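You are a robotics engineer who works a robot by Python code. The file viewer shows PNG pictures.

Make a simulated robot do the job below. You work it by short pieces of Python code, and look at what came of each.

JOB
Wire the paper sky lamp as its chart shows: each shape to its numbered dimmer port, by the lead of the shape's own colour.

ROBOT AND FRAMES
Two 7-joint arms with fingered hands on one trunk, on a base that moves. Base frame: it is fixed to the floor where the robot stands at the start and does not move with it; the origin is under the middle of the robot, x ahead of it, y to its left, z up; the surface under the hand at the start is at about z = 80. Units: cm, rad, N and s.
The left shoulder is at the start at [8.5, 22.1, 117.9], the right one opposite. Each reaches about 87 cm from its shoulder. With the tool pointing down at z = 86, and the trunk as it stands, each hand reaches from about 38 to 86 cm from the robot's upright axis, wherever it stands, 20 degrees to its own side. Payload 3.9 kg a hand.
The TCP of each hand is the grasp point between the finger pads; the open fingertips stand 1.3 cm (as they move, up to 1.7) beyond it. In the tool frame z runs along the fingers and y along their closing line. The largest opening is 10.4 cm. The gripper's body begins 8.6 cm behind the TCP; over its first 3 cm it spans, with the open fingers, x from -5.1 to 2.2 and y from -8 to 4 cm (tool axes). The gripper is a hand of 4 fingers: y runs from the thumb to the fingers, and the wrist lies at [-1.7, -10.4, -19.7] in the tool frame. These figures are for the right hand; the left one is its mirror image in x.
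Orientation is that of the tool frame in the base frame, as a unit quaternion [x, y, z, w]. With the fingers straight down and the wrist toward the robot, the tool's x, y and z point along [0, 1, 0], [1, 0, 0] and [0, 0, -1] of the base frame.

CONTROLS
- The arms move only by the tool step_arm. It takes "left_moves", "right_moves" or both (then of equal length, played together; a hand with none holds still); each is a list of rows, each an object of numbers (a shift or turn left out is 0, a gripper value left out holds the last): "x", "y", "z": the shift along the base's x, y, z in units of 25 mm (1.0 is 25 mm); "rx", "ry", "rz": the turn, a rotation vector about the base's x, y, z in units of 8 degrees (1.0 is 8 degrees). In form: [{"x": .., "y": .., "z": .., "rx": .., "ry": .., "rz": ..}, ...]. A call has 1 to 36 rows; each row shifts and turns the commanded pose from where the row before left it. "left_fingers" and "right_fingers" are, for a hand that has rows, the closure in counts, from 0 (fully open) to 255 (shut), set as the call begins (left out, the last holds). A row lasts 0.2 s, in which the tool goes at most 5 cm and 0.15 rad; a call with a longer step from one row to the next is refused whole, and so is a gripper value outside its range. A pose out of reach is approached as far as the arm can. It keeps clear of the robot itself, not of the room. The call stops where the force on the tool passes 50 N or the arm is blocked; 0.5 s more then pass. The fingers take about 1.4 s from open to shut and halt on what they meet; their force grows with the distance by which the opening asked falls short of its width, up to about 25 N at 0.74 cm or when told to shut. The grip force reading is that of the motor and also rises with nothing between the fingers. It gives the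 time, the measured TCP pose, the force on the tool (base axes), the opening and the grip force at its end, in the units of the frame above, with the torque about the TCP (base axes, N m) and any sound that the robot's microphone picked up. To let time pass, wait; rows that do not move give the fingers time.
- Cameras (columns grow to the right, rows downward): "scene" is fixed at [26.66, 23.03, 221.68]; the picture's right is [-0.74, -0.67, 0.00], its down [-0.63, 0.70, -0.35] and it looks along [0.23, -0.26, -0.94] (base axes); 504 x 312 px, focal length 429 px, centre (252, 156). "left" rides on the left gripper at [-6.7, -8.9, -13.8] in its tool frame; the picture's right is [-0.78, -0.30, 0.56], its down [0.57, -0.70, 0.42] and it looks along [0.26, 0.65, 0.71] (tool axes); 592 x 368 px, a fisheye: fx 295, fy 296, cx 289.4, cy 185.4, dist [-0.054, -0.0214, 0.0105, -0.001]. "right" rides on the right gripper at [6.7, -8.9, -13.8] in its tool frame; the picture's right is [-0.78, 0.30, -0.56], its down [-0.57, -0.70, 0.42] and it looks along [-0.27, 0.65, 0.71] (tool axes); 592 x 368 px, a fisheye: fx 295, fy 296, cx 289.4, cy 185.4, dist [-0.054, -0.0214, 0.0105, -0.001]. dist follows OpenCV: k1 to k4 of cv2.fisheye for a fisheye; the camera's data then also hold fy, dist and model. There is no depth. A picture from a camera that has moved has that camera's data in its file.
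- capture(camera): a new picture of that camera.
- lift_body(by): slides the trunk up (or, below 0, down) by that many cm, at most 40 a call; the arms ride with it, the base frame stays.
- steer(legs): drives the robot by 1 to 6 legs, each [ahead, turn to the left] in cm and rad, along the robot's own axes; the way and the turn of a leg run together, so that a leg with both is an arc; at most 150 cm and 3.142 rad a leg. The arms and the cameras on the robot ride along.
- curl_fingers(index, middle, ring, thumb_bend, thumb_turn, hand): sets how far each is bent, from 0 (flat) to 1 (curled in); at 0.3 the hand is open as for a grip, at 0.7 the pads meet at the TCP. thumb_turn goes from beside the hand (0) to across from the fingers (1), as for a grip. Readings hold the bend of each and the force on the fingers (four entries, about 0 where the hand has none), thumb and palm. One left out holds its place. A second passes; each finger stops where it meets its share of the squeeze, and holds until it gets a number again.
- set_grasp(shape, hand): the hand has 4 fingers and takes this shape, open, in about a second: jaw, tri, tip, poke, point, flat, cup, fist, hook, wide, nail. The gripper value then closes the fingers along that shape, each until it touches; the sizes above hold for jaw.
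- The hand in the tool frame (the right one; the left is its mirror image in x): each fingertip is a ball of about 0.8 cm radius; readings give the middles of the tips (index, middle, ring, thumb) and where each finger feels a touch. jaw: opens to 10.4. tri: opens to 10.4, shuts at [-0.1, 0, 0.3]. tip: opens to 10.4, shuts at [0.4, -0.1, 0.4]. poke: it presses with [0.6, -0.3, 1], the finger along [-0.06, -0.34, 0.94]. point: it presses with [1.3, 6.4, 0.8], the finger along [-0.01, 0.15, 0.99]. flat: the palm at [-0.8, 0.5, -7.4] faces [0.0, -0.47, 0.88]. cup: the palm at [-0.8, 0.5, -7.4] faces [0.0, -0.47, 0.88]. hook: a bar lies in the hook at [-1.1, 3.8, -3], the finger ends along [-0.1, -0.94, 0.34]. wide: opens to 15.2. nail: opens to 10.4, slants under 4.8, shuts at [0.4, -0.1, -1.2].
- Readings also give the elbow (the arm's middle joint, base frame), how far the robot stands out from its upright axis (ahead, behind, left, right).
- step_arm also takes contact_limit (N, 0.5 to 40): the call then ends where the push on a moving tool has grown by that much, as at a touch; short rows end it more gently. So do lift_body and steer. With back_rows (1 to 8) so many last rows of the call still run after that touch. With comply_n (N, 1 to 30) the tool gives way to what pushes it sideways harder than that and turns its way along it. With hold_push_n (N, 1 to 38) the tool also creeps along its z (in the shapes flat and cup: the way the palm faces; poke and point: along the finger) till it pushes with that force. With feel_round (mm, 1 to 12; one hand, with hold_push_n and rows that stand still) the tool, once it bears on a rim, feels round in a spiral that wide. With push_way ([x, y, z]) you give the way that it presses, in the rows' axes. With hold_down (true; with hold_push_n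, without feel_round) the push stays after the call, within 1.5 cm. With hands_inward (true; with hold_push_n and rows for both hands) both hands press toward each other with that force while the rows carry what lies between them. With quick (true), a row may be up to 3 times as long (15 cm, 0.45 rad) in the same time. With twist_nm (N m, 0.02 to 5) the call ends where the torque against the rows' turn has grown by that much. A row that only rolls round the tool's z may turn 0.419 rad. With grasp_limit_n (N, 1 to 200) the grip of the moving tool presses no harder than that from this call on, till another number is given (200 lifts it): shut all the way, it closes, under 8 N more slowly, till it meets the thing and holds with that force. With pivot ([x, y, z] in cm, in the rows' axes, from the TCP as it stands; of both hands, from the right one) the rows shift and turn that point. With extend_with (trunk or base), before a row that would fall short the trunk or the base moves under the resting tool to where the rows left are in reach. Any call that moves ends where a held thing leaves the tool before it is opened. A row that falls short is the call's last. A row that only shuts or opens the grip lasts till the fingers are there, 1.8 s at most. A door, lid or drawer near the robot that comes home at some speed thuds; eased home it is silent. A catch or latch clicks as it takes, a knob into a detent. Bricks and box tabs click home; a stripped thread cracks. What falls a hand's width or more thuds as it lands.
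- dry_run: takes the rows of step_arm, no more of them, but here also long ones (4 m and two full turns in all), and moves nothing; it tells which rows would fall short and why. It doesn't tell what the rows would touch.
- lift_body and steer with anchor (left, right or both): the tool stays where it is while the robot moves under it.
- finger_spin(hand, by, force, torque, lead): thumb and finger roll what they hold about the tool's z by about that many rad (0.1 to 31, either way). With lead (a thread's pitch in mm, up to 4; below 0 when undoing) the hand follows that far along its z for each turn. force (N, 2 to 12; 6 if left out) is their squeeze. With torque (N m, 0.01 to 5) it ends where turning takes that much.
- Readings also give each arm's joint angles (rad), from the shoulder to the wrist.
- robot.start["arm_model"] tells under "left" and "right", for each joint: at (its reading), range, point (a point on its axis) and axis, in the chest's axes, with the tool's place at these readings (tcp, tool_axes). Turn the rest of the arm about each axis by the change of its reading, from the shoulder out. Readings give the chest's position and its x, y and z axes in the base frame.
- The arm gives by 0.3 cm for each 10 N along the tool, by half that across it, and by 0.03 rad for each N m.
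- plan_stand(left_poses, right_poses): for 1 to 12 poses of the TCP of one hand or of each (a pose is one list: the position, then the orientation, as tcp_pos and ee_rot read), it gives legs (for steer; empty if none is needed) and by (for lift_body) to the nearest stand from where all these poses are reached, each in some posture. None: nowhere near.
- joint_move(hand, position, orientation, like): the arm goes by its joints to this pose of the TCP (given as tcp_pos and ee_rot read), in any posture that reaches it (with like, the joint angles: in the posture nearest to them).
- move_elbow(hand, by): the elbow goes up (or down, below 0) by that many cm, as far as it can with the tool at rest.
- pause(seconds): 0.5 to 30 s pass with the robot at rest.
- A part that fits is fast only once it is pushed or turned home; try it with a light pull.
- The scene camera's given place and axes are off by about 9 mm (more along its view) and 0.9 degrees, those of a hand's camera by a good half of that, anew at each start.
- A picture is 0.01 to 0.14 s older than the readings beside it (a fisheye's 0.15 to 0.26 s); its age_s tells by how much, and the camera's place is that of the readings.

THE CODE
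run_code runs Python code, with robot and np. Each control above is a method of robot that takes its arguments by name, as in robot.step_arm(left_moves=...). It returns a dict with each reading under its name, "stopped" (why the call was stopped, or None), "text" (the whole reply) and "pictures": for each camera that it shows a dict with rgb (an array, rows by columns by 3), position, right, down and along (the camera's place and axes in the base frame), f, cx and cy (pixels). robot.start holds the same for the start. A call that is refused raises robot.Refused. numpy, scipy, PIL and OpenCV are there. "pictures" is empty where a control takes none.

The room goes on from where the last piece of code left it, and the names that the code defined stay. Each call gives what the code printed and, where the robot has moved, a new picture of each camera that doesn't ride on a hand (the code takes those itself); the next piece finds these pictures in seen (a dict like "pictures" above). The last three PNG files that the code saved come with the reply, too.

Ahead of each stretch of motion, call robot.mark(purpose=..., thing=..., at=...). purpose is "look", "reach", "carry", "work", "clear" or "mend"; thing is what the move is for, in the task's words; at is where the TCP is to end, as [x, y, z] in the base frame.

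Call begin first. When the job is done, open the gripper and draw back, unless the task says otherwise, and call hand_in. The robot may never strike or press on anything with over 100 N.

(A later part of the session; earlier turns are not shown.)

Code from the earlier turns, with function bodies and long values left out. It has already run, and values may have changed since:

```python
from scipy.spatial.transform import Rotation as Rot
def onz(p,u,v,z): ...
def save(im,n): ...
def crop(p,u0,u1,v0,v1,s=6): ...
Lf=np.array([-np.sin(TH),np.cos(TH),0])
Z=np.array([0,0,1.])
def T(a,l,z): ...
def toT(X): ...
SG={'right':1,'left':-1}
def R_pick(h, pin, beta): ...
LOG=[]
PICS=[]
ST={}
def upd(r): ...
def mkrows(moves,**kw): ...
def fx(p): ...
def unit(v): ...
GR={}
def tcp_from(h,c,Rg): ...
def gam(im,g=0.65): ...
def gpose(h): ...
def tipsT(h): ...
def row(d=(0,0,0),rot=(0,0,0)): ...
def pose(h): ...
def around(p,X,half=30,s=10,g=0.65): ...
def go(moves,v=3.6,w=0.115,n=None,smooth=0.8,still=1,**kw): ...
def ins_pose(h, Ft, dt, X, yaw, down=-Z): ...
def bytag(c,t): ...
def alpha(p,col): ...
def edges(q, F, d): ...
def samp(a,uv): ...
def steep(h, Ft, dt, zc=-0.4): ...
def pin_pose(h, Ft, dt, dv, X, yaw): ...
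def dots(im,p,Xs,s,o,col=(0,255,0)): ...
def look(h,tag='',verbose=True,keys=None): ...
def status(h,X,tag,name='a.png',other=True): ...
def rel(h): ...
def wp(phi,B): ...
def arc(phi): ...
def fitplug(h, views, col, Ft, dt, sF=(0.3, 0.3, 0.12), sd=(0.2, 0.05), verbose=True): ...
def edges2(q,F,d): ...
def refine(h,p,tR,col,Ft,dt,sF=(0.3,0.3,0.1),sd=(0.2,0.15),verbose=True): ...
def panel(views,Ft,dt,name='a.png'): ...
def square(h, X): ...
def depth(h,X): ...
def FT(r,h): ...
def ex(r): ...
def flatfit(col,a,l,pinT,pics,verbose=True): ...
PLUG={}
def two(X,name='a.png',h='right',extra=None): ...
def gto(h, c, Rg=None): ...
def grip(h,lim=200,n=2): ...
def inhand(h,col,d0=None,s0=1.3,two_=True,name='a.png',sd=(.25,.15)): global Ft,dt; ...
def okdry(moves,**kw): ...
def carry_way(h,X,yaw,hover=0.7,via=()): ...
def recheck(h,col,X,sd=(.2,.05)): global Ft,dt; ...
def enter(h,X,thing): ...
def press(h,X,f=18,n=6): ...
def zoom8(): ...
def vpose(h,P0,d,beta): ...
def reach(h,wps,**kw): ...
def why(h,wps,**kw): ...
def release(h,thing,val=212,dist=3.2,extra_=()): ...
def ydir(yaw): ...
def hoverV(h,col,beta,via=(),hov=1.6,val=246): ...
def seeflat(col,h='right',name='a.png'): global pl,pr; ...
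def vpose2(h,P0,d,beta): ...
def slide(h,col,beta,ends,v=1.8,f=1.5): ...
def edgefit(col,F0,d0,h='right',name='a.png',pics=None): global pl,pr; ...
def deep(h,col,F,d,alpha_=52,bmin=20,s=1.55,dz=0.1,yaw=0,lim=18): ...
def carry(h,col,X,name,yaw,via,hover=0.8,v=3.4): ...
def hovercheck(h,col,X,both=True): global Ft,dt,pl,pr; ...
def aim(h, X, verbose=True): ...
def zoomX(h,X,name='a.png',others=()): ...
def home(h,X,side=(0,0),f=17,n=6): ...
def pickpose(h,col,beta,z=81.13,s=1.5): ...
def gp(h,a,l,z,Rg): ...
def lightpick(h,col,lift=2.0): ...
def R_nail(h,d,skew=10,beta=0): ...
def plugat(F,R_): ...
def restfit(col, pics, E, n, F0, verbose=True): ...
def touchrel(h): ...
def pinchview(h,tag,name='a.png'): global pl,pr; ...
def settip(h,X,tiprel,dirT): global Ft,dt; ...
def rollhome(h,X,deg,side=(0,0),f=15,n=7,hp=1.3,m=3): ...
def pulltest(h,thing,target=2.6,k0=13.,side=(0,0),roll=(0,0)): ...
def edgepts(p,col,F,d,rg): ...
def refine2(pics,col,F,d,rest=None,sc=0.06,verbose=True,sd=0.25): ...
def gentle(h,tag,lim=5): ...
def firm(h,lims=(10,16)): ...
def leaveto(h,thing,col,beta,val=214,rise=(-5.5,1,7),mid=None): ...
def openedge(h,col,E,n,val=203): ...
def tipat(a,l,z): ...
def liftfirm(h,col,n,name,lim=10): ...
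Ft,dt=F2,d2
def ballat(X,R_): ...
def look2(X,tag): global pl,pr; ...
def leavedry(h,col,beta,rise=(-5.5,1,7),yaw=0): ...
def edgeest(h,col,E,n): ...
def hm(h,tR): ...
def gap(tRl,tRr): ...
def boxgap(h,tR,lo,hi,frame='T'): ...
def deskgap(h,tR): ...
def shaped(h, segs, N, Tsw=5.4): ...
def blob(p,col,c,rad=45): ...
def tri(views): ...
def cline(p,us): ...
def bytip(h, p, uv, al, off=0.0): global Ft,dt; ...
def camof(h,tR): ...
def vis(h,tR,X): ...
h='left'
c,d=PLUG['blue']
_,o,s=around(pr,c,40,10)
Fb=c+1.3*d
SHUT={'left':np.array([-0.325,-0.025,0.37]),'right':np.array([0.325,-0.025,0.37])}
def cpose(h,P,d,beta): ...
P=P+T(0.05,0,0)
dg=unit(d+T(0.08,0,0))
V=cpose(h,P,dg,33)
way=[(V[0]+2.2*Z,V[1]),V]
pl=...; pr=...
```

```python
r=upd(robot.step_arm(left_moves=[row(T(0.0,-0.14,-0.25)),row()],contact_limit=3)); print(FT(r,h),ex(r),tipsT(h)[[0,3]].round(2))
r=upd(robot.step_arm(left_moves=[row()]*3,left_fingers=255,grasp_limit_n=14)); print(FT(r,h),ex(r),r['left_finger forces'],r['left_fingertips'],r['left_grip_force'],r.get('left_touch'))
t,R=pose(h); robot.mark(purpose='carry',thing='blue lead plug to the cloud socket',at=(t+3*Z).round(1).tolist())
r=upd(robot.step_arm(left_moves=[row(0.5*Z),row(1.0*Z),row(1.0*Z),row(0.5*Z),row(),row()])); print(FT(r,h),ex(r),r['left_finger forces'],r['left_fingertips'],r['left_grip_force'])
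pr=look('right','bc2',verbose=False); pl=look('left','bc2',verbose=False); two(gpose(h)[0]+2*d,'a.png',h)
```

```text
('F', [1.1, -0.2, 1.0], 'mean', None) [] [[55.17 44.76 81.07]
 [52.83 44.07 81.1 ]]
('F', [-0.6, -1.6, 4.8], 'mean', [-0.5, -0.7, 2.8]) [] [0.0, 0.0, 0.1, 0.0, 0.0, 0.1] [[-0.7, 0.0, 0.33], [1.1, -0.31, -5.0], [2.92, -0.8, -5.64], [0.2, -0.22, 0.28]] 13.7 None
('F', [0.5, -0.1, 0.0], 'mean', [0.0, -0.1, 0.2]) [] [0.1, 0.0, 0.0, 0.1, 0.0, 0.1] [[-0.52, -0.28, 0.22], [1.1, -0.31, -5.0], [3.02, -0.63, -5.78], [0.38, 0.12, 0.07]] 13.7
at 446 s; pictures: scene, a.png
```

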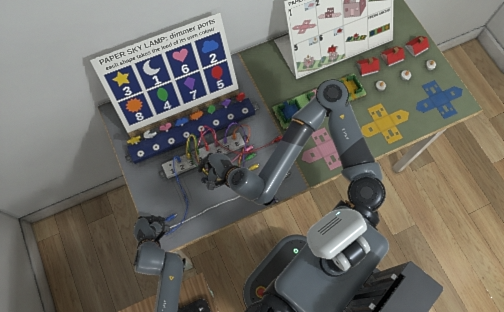

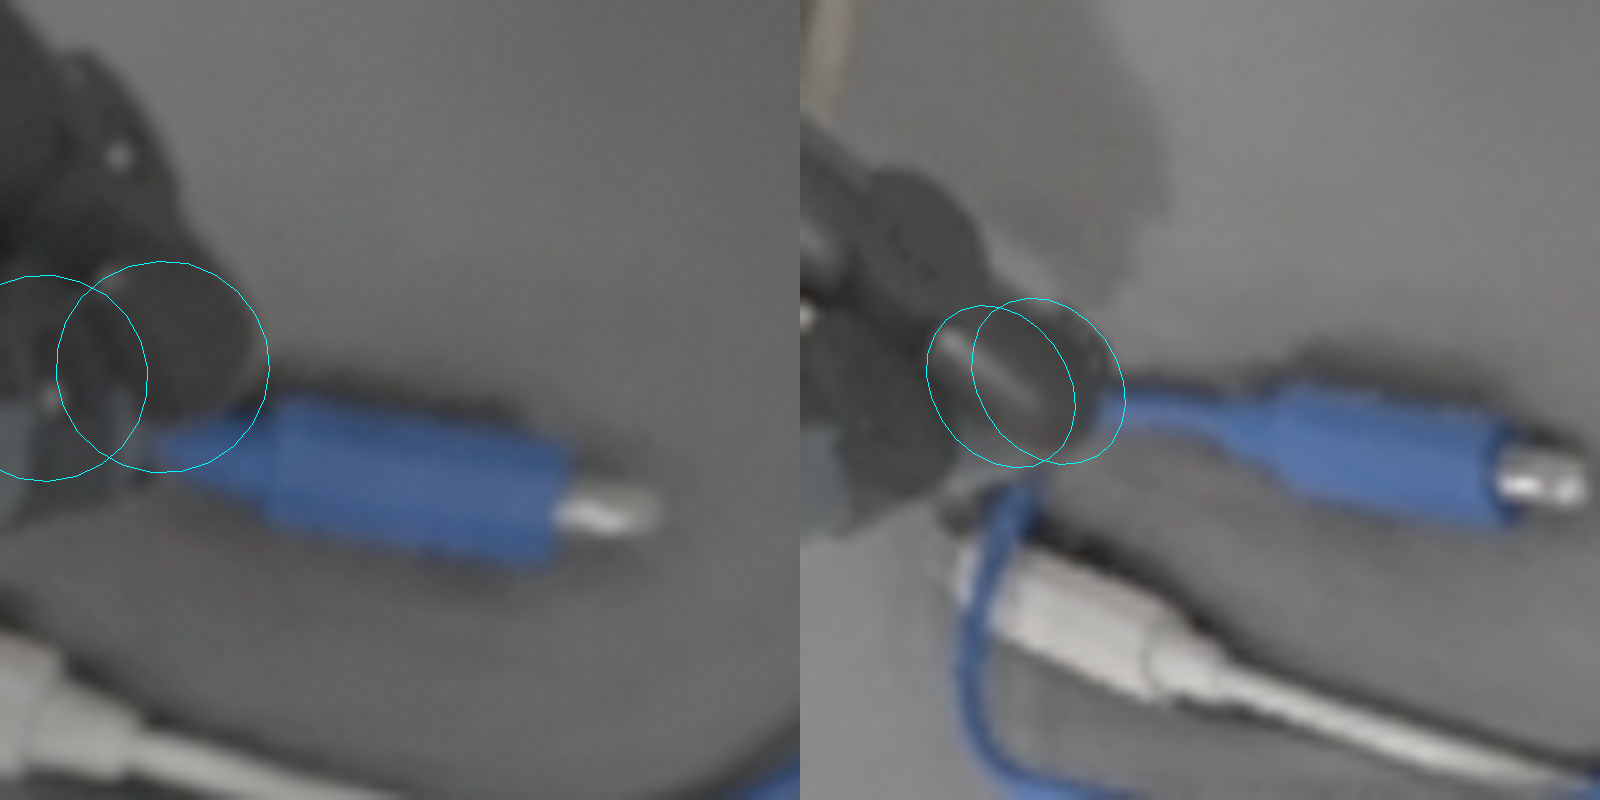

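```python
for r_ in LOG:
    for hh in ('right','left'):
        if r_.get(hh+'_shape')=='nail' and (hh=='right'):
            tp=np.array(r_[hh+'_fingertips']); t_=np.array(r_[hh+'_tcp_pos']); R_=Rot.from_quat(r_[hh+'_ee_rot']).as_matrix()
            print(r_['time_s'],hh,toT(t_).round(2),'z',toT(R_[:,2]).round(2),'y',toT(R_[:,1]).round(2),'w',r_[hh+'_gripper_width'],tp[0],tp[3],'tipz',(t_+tp[[0,3]]@R_.T)[:,2].round(2),r_[hh+'_finger forces'],r_.get(hh+'_touch'))
print([(i,p['cam'],p['tag']) for i,p in enumerate(PICS) if p['cam']!='scene' and p['tips'][0][2]<-0.7 and p['cam']=='right'])
```

```text
201.7 right [62.1  -8.44 85.55] z [-0.    0.07 -1.  ] y [ 1.   -0.01 -0.01] w 9.71 [1.23 5.81 0.29] [-0.02 -5.89  0.26] tipz [85.31 85.32] [0.1, 0.0, 0.1, 0.1, 0.0, 0.0] None
204.0 right [61.99 -8.47 83.62] z [-0.01  0.07 -1.  ] y [ 1.   -0.01 -0.01] w 2.39 [ 0.86  1.74 -1.2 ] [ 0.07 -2.25 -1.26] tipz [84.85 84.91] [0.0, 0.0, 0.0, 0.0, 0.1, 0.0] None
206.0 right [62.07 -8.11 79.82] z [-0.01  0.06 -1.  ] y [ 1.   -0.05 -0.01] w 2.49 [ 0.84  1.93 -1.21] [ 0.07 -2.25 -1.26] tipz [81.06 81.11] [0.0, 0.0, 0.0, 0.1, 0.0, 0.0] None
207.3 right [62.02 -8.16 79.55] z [-0.01  0.06 -1.  ] y [ 1.   -0.05 -0.01] w 2.53 [ 0.84  1.93 -1.21] [ 0.07 -2.25 -1.26] tipz [80.79 80.84] [1.8, 0.1, 0.1, 0.0, 1.0, 0.0] [[0.76, 1.76, -0.48], None, None, [0.1, -1.98, -0.46]]
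208.2 right [62.02 -8.15 79.56] z [-0.01  0.06 -1.  ] y [ 1.   -0.05 -0.01] w 0.96 [ 0.83  0.88 -1.22] [ 0.01 -1.48 -1.35] tipz [80.82 80.93] [2.8, 0.0, 0.0, 0.0, 2.7, 0.0] [[0.72, 0.58, -0.83], None, None, [0.3, -1.0, -0.74]]
209.6 right [61.97 -8.06 81.72] z [-0.01  0.06 -1.  ] y [ 1.   -0.05 -0.01] w 0.61 [ 0.87  0.77 -1.28] [ 0.04 -1.46 -1.29] tipz [83.04 83.03] [4.7, 0.0, 0.0, 0.0, 4.5, 0.1] [[0.58, 0.18, -1.25], None, None, [0.28, -0.77, -1.19]]
213.8 right [69.73 39.06 82.9 ] z [ 0.01  0.07 -1.  ] y [ 0.96 -0.27 -0.01] w 0.61 [ 0.82  0.7  -1.17] [-0.03 -1.47 -1.38] tipz [84.12 84.29] [4.1, 0.0, 0.0, 0.1, 3.9, 0.1] [[0.59, 0.16, -1.18], None, None, [0.2, -0.8, -1.1]]
215.0 right [69.76 39.44 81.91] z [ 0.01  0.07 -1.  ] y [ 0.96 -0.27 -0.01] w 0.61 [ 0.82  0.7  -1.17] [-0.03 -1.47 -1.38] tipz [83.13 83.3 ] [4.2, 0.0, 0.0, 0.0, 3.8, 0.0] [[0.61, 0.14, -1.11], None, None, [0.23, -0.8, -1.12]]
216.6 right [69.73 39.46 81.92] z [ 0.01  0.07 -1.  ] y [ 0.96 -0.26 -0.01] w 2.22 [ 0.93  1.83 -1.24] [-0.05 -1.99 -1.3 ] tipz [83.2  83.24] [0.0, 0.1, 0.1, 0.0, 0.1, 0.0] None
217.9 right [69.86 39.2  84.44] z [ 0.03  0.19 -0.98] y [ 0.95 -0.32 -0.03] w 2.22 [ 0.93  1.83 -1.24] [-0.05 -1.99 -1.3 ] tipz [85.77 85.77] [0.1, 0.0, 0.1, 0.0, 0.0, 0.0] None
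Traceback (most recent call last):
  File "code225", line 7, in <module>
    print([(i,p['cam'],p['tag']) for i,p in enumerate(PICS) if p['cam']!='scene' and p['tips'][0][2]<-0.7 and p['cam']=='right'])
                                                                                     ~^^^^^^^^
KeyError: 'tips'
at 446 s; pictures: none, as the robot has not moved
```

```python
def npose(h,P,d,beta,skew=17):
    # nail pinch: P = middle of the two tips; d = pin direction; skew = angle of the pinch line in the tool's x-y plane
    s_=np.radians(skew); e=np.array([SG[h]*np.sin(s_),np.cos(s_),0]); Rn=np.c_[np.cross(e,Z),e,Z]
    R=R_pick(h,d,beta)@Rn.T; return P-R@np.array([SG[h]*0.44,-0.25,-1.26]),R
seeflat('blue','left'); c,d=PLUG['blue']; P=c-0.6*d; P[2]=81.35; V=npose(h,P,d,30)
way=[(V[0]+2.6*Z,V[1]),V]
if okdry({h:way},v=1.2):
    robot.mark(purpose='reach',thing='blue lead plug',at=V[0].round(1).tolist())
    r=upd(robot.set_grasp(shape='nail',hand='left'))
    a=mkrows({h:way},v=1.0,smooth=0.4)['left_moves']
    r=upd(robot.step_arm(left_moves=a+[row()]*3,left_fingers=203,contact_limit=3)); print(ex(r),FT(r,h),r['left_gripper_width'],r['left_fingertips'],tipsT(h).round(2))
    pr=look('right','bn',verbose=False); pl=look('left','bn',verbose=False); two(c,'a.png',h,extra=(c+1.3*d,d))
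    save(gam(crop(pr,0,240,208,368,6),0.6),'b.png')
```

```text
blue centre [54.73 41.94 80.68] dir [ 0.09  -0.996  0.   ] cost -42.1
[] ('F', [0.2, -0.1, 0.1], 'mean', [0.3, -0.3, 0.4]) 2.07 [[-0.89, 1.73, -1.16], [1.14, -0.46, -4.59], [2.97, -0.78, -5.39], [-0.04, -1.89, -1.42]] [[56.67 42.79 81.15]
 [53.72 45.38 83.45]
 [52.71 47.12 83.31]
 [52.98 42.37 81.48]]
at 455 s; pictures: scene, a.png, b.png
```

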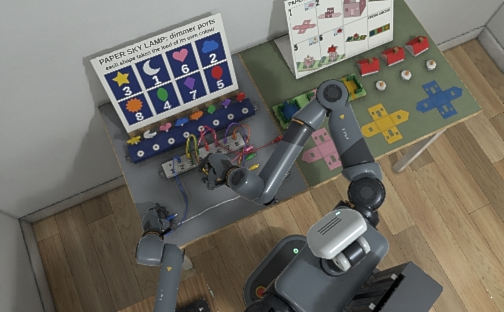

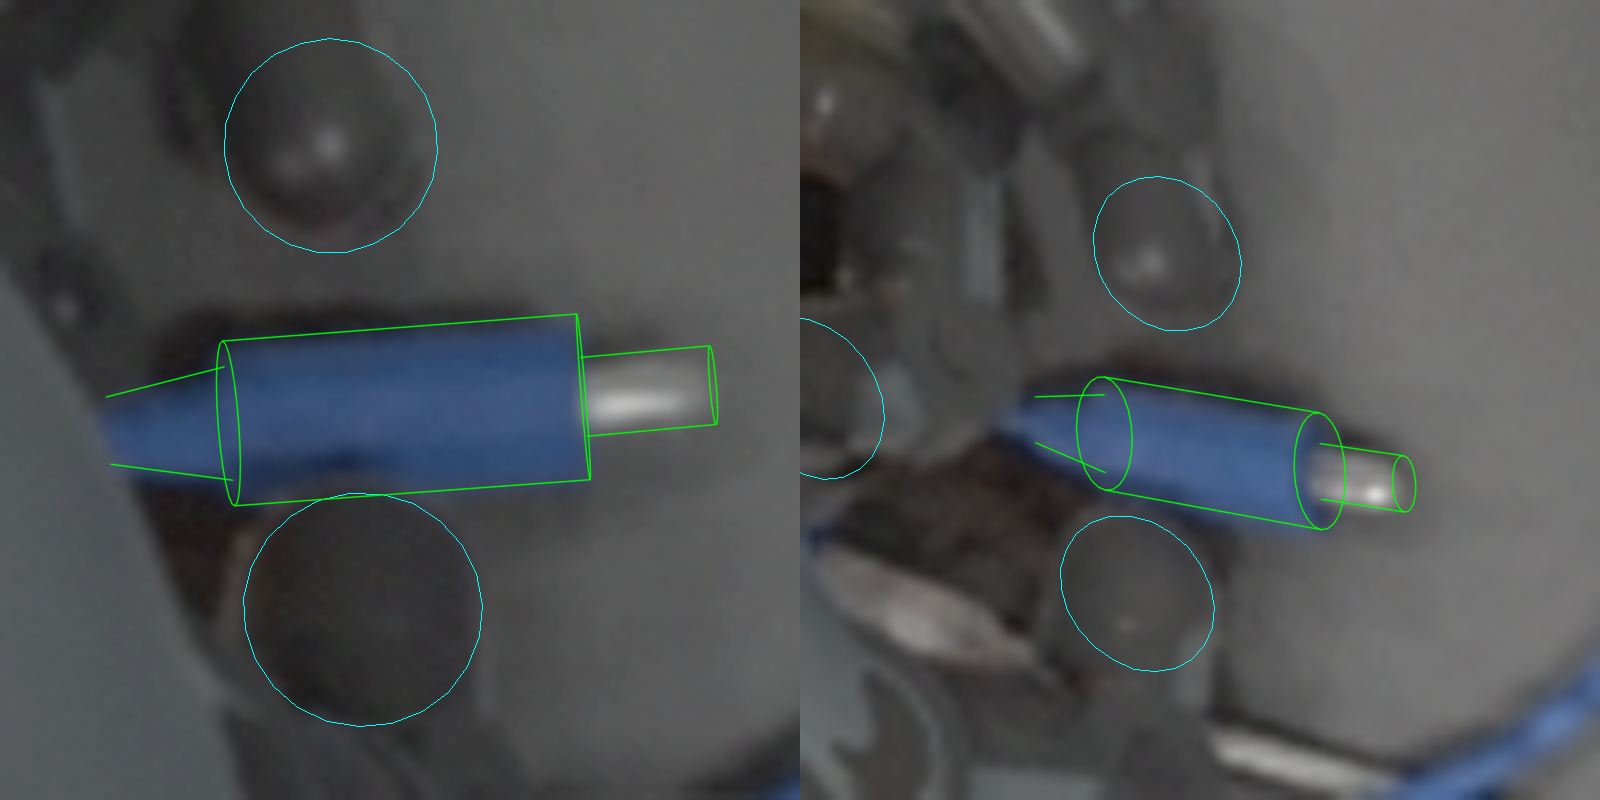

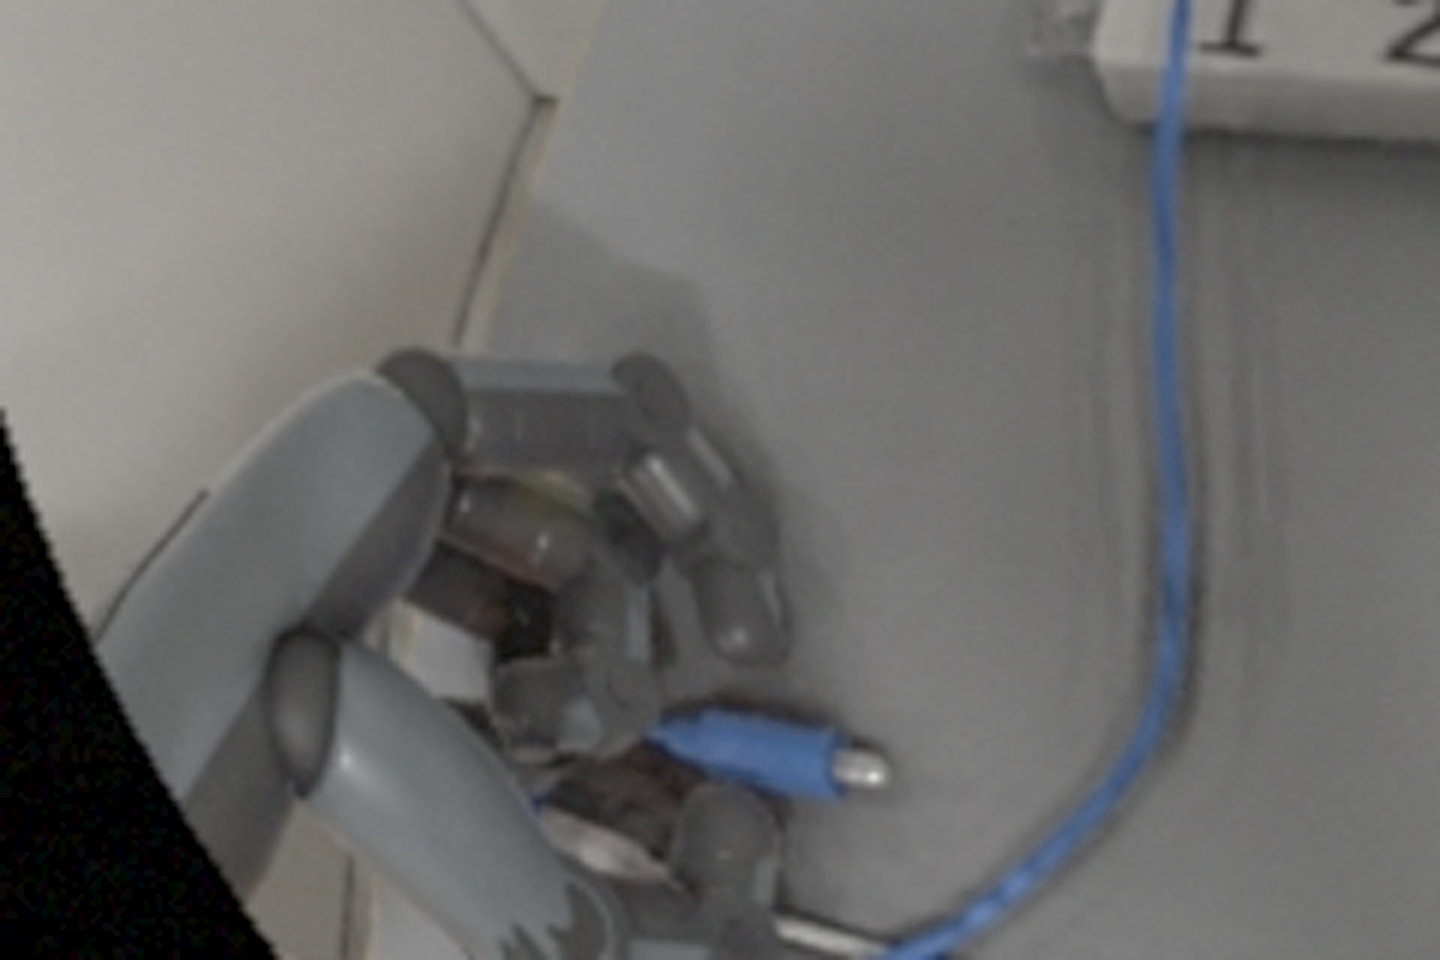

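```python
t,R=pose(h); tp=np.array(ST[h+'_fingertips']); m=R@(tp[0]+tp[3])/2
r=upd(robot.step_arm(left_moves=[row(T(-0.04,0,0),-1.7*Lf)]*2+[row()]*3,hold_push_n=2.5,push_way=[0,0,-1],pivot=m.round(2).tolist()))
print(ex(r),FT(r,h),r['left_finger forces'],r.get('left_touch'),r['left_fingertips'],tipsT(h).round(2),r['left_wrist_torque'])
```

```text
[] ('F', [0.6, -0.2, 3.0], 'mean', [0.3, 0.0, 1.7]) [0.0, 0.1, 1.8, 0.0, 0.0, 0.1] [None, None, [3.71, 2.62, -2.68], None] [[-0.89, 1.73, -1.16], [1.14, -0.46, -4.59], [2.97, -0.78, -5.39], [-0.04, -1.89, -1.42]] [[56.61 42.84 81.01]
 [53.52 45.42 83.14]
 [52.53 47.16 82.94]
 [52.9  42.41 81.12]] [0.09, -0.05, 0.0]
at 456 s; pictures: scene
```

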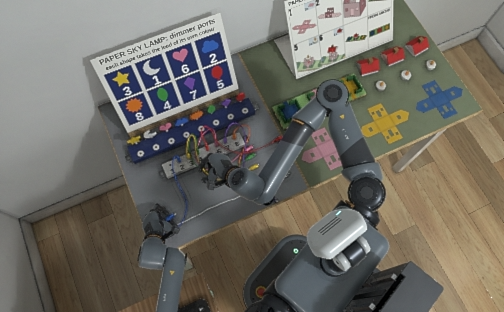

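```python
t,R=pose(h); tp=np.array(ST[h+'_fingertips']); m=R@(tp[0]+tp[3])/2; ax=np.cross(Z,d)
r=upd(robot.step_arm(left_moves=[row(T(0,0,-0.06),2.0*ax)]*3+[row()]*3,hold_push_n=3,push_way=[0,0,-1],pivot=m.round(2).tolist()))
print(ex(r),FT(r,h),r['left_finger forces'],r.get('left_touch'),tipsT(h).round(2),'beta',np.degrees(np.arcsin(pose(h)[1][:,2]@d)).round(1))
ff=r['left_finger forces']
if ff[2]<0.6:
    r=upd(robot.step_arm(left_moves=[row()]*3,left_fingers=255,grasp_limit_n=5,hold_push_n=3,push_way=[0,0,-1]))
    print(ex(r),FT(r,h),r['left_finger forces'],r.get('left_touch'),r['left_fingertips'],tipsT(h).round(2))
    pr=look('right','bn2',verbose=False); pl=look('left','bn2',verbose=False); two(c,'a.png',h,extra=(c+1.3*d,d))
```

```text
[] ('F', [-0.8, 0.5, 4.5], 'mean', [-0.5, 0.1, 3.8]) [0.1, 0.0, 0.1, 0.1, 3.9, 0.1] [None, None, None, [0.4, -1.19, -0.42]] [[56.51 42.74 80.85]
 [53.45 45.07 83.28]
 [52.45 46.83 83.28]
 [52.78 42.19 80.9 ]] beta 24.1
[] ('F', [-0.7, -0.5, 3.0], 'mean', [-0.1, -0.7, 2.6]) [4.8, 0.1, 0.1, 0.0, 7.1, 0.0] [[-0.45, 0.28, -1.0], None, None, [0.02, -0.78, -0.79]] [[-0.78, 0.65, -1.18], [1.1, -0.34, -5.36], [2.98, -0.59, -6.12], [0.0, -1.45, -1.28]] [[55.45 42.43 80.89]
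 [53.49 45.35 84.  ]
 [52.55 47.16 83.94]
 [53.21 42.39 80.79]]
at 460 s; pictures: scene, a.png
```

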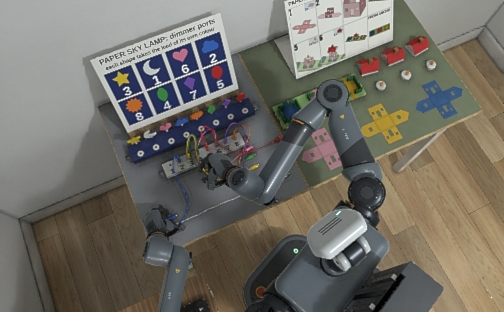

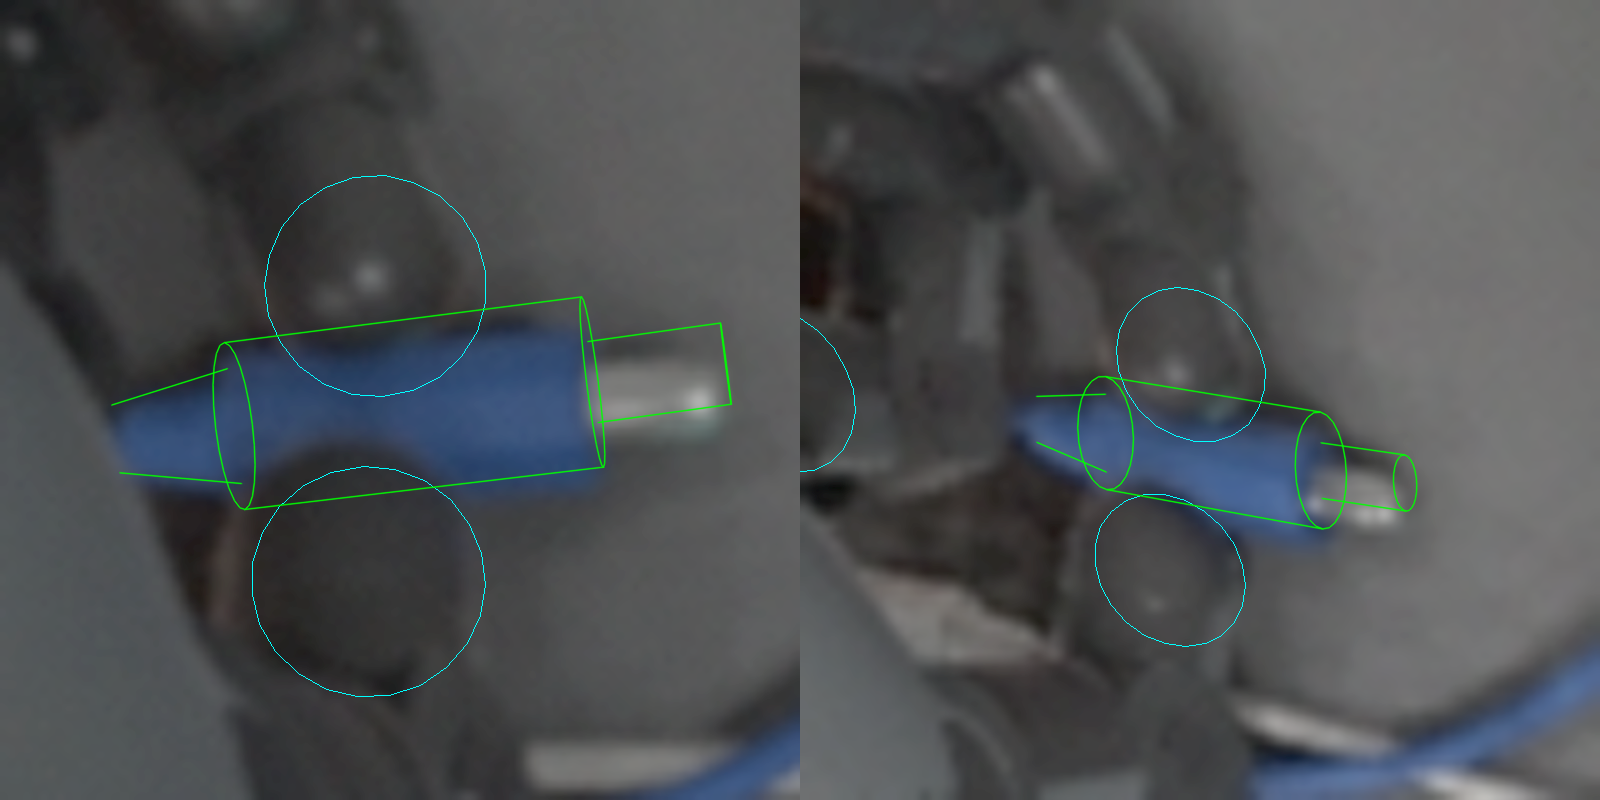

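```python
t,R=pose(h); dt=R.T@d; robot.mark(purpose='carry',thing='blue lead plug to the cloud socket',at=(t+3.2*Z).round(1).tolist())
r=upd(robot.step_arm(left_moves=[row(0.5*Z),row(0.8*Z),row(0.9*Z),row(1.0*Z),row(),row()])); print(FT(r,h),ex(r),r['left_fingertips'],r.get('left_touch')); touchrel(h)
pr=look('right','bn3',verbose=False); pl=look('left','bn3',verbose=False); inhand(h,'blue',d0=d,s0=1.6)
```

```text
('F', [0.1, -0.3, -0.2], 'mean', [0.1, 0.2, 0.6]) [] [[-0.74, 0.74, -1.12], [1.1, -0.34, -5.36], [3.03, -0.65, -5.97], [0.0, -1.45, -1.28]] [[-0.52, 0.26, -0.88], None, None, [-0.18, -0.77, -0.92]]
touch outward [0.27 0.3 ] gap 2.32 [3.1, 0.0, 0.0, 0.1, 3.4, 0.1]
fit [-0.019 -0.077  0.077  0.009 -0.001] Ft [-1.66 -0.88 -0.48] dt [-0.86  -0.312  0.404] cost -27.5
coarse dir [ 0.039 -0.999  0.004]
pinch behind front 1.57, axis offset along closing -0.04, outward 0.10, angle to closing 0.5, alpha 66.1
refine [ 1.340e-01  3.400e-02  1.000e-03 -3.200e-02 -1.360e-01 -1.137e+00] n [20, 13, 0] med 0.73
fine dir [-0.046 -0.992  0.114] cam over plug -4.84
pinch behind front 1.69, axis offset along closing 0.02, outward 0.13, angle to closing -4.3, alpha 72.5
at 461 s; pictures: scene, a.png
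```

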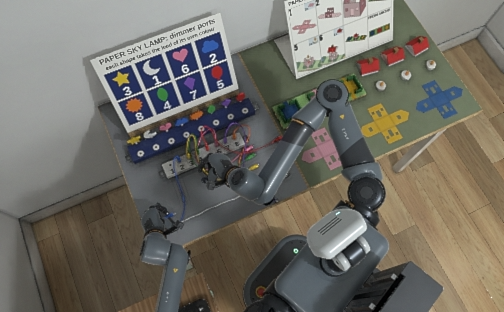

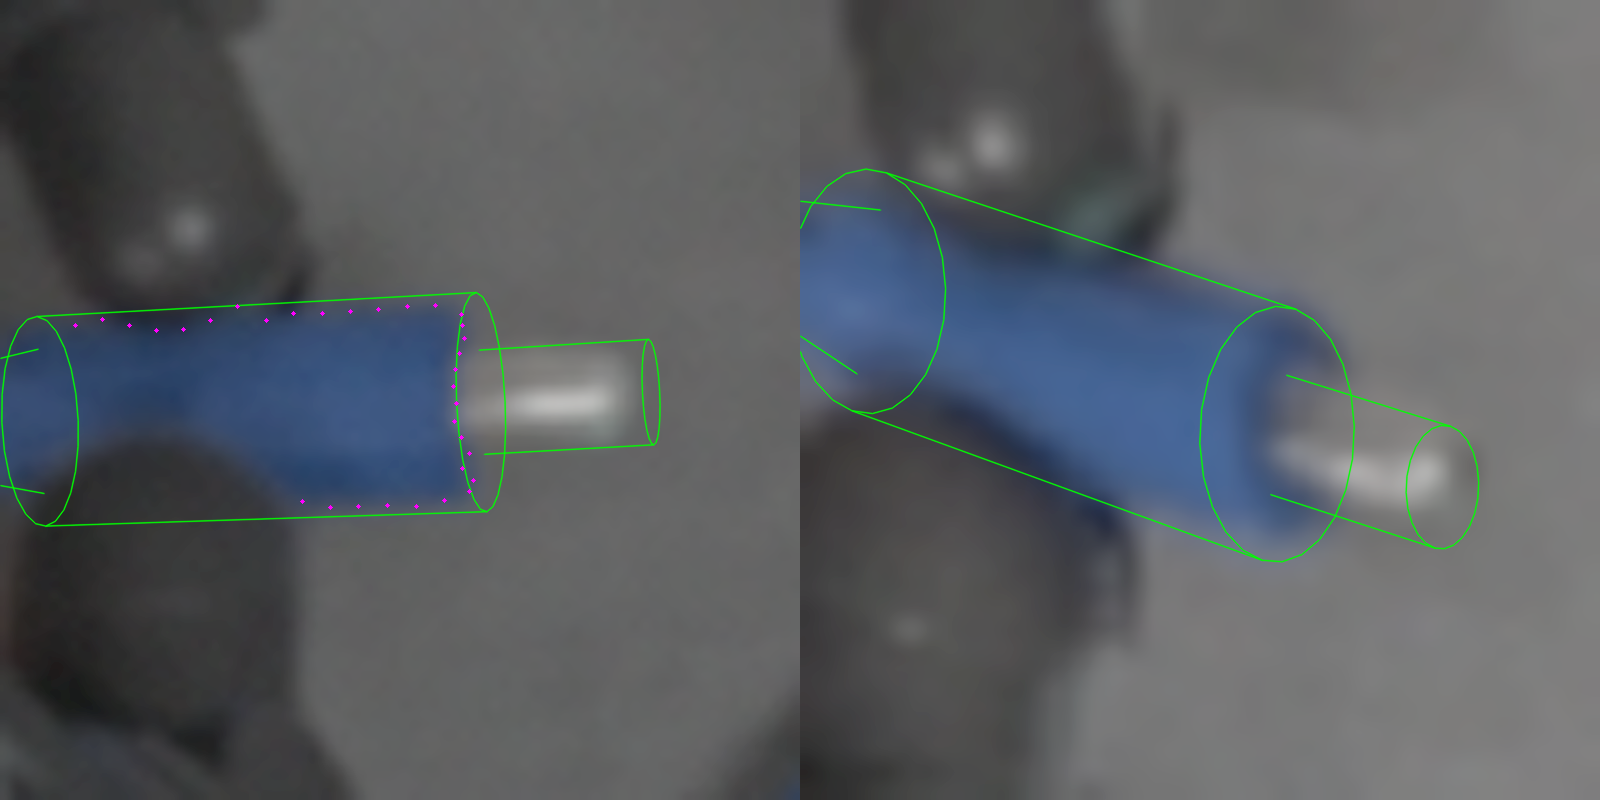

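```python
o=firm(h,lims=(8,13)); print(ST['left_touch'])
pr=look('right','bn4',verbose=False); pl=look('left','bn4',verbose=False); inhand(h,'blue')
```

```text
touch outward [0.29 0.31] gap 2.32 [3.2, 0.0, 0.0, 0.0, 3.5, 0.0]
[-0.74, 0.74, -1.12] [0.0, -1.45, -1.28] [] ('F', [-0.4, 1.1, -0.8], 'mean', [0.2, -0.3, 0.1])
touch outward [0.54 0.36] gap 2.34 [5.9, 0.0, 0.1, 0.0, 6.0, 0.0]
[-0.86, 0.73, -1.22] [0.0, -1.45, -1.28] [] ('F', [-0.3, -0.5, 1.2], 'mean', [0.2, -0.1, -0.2])
[[-0.42, 0.18, -0.74], None, None, [-0.21, -0.83, -0.9]]
fit [-0.155 -0.049  0.026  0.03   0.085] Ft [-1.64 -0.89 -0.5 ] dt [-0.87  -0.335  0.361] cost -28.3
coarse dir [ 0.016 -0.999  0.049]
pinch behind front 1.50, axis offset along closing -0.05, outward 0.23, angle to closing 0.9, alpha 68.8
refine [ 1.860e-01  4.200e-02  1.000e-03 -3.300e-02 -1.330e-01 -1.141e+00] n [20, 13, 0] med 0.78
fine dir [-0.069 -0.986  0.154] cam over plug -5.55
pinch behind front 1.66, axis offset along closing 0.02, outward 0.26, angle to closing -3.5, alpha 75.3
at 462 s; pictures: scene, a.png
```

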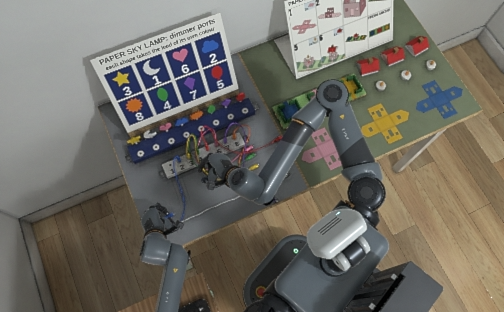

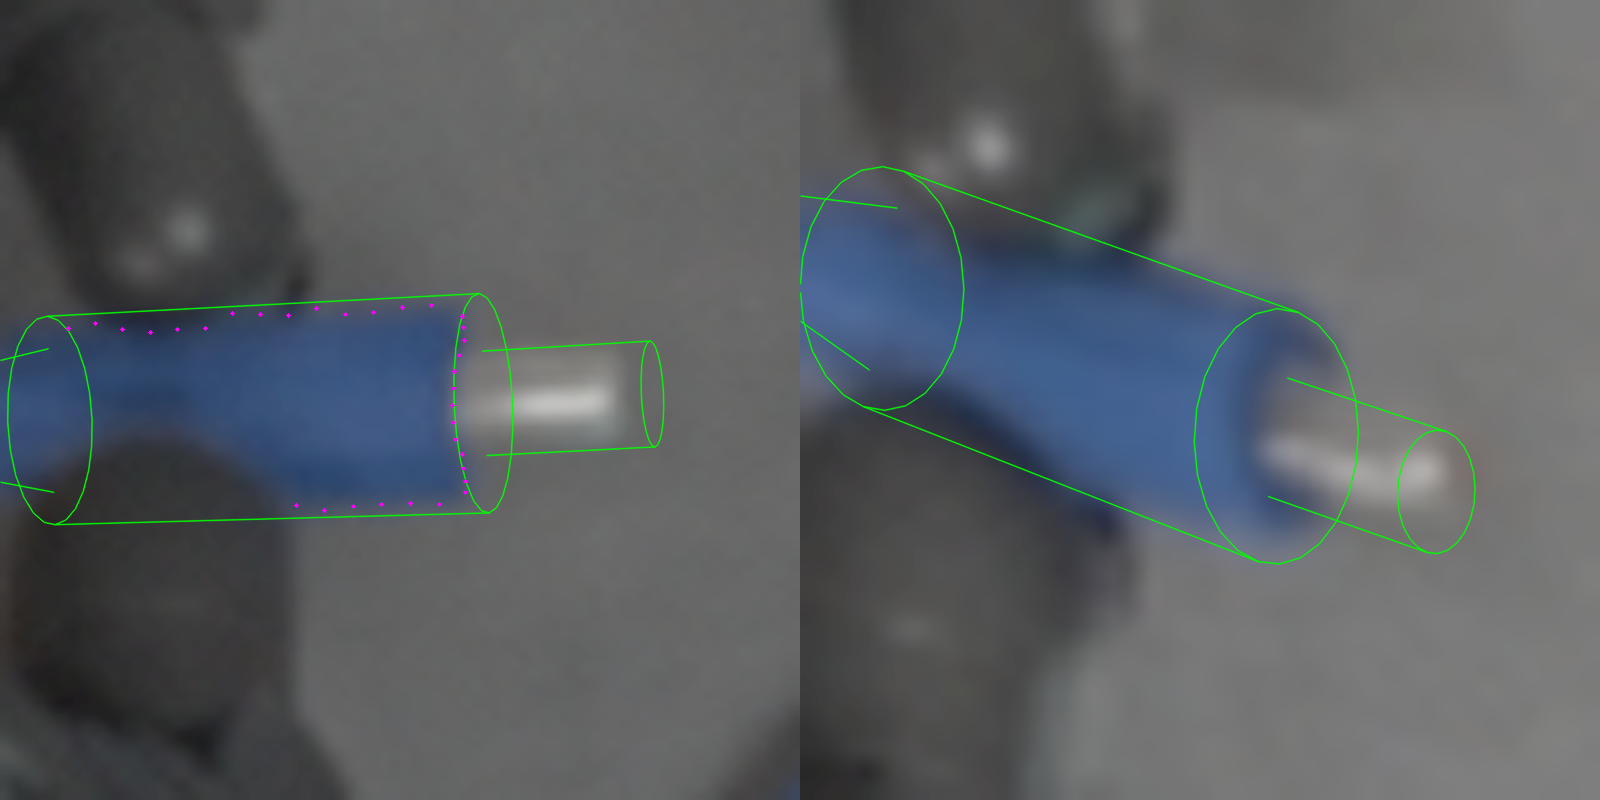

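```python
print(ST['left_grip_force'])
r=upd(robot.step_arm(left_moves=[row()]*4,left_fingers=255,grasp_limit_n=20)); o=touchrel(h); print(r['left_grip_force'],r['left_fingertips'],r.get('left_touch'),ex(r))
pr=look('right','bn5',verbose=False); pl=look('left','bn5',verbose=False); t,R=pose(h); panel([(pl,(t,R)),(pr,(t,R))],Ft,dt)
```

```text
5.2
touch outward [0.31 0.43] gap 2.30 [7.9, 0.1, 0.0, 0.1, 8.2, 0.0]
9.4 [[-0.8, 0.7, -1.12], [1.13, -0.33, -5.71], [3.06, -0.37, -6.42], [0.0, -1.45, -1.28]] [[-0.41, 0.16, -0.89], None, None, [-0.2, -0.87, -0.79]] []
at 463 s; pictures: scene, a.png
```

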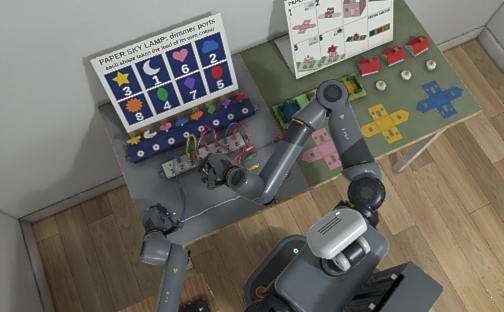

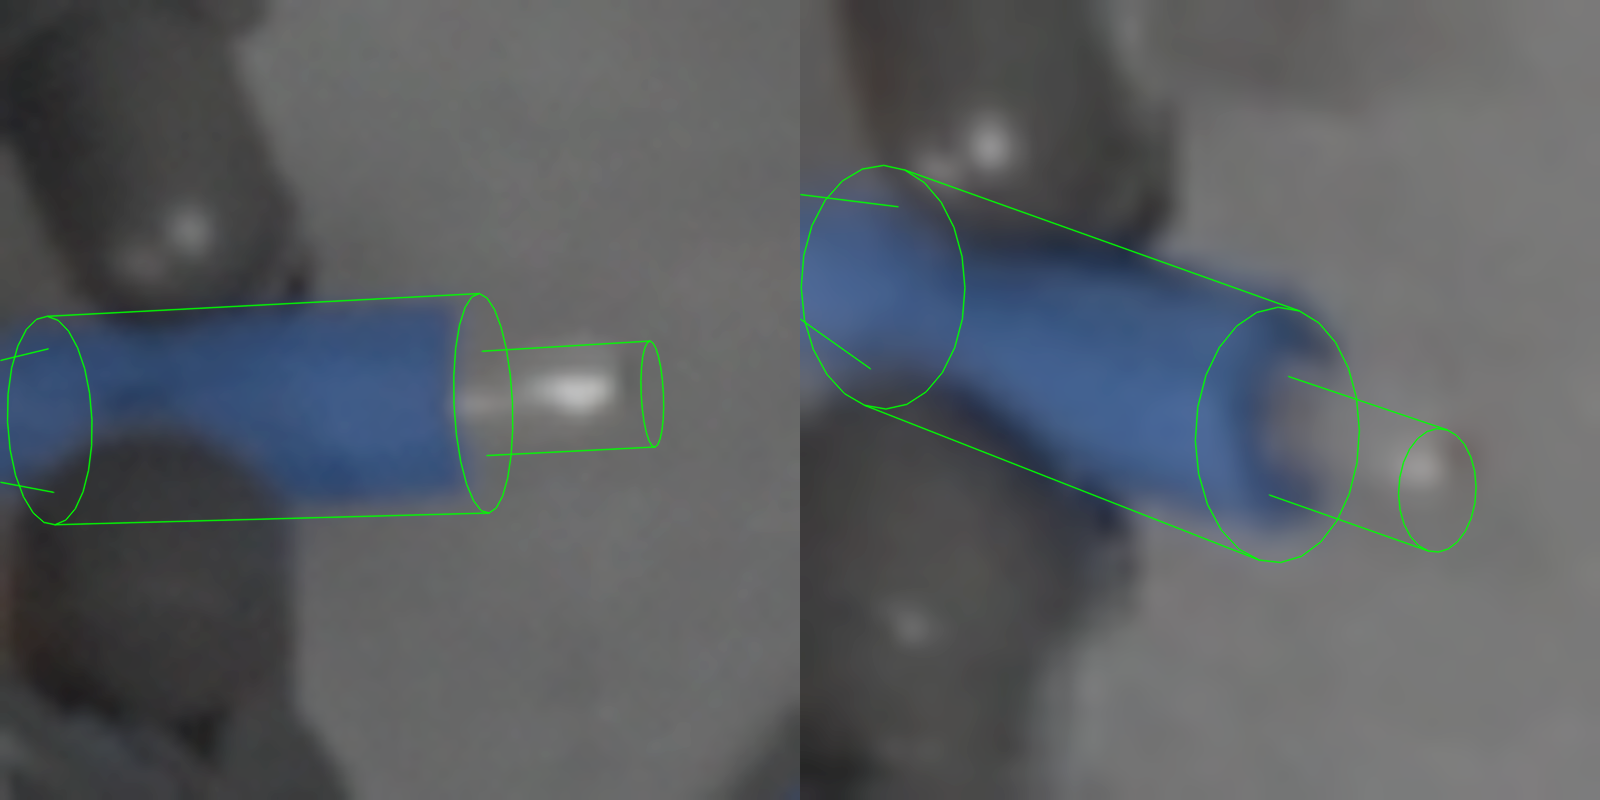

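```python
pa,pb=bytag('right','bl'),bytag('right','y0')
save(np.concatenate([gam(crop(pa,140,480,70,160,5),0.7),gam(crop(pb,330,592,0,110,6),0.7)[:, :1572].repeat(1,0) if False else np.pad(gam(crop(pb,330,592,0,110,6),0.7),((0,0),(0,128),(0,0)))],0),'a.png')
print(toT(fx(pa)['position']).round(1),toT(fx(pb)['position']).round(1),len(pa['ob']),len(pb['ob']))
```

```text
[ 52.   27.3 107.3] [59.1 54.7 98.2] 5 6
at 463 s; pictures: a.png
```

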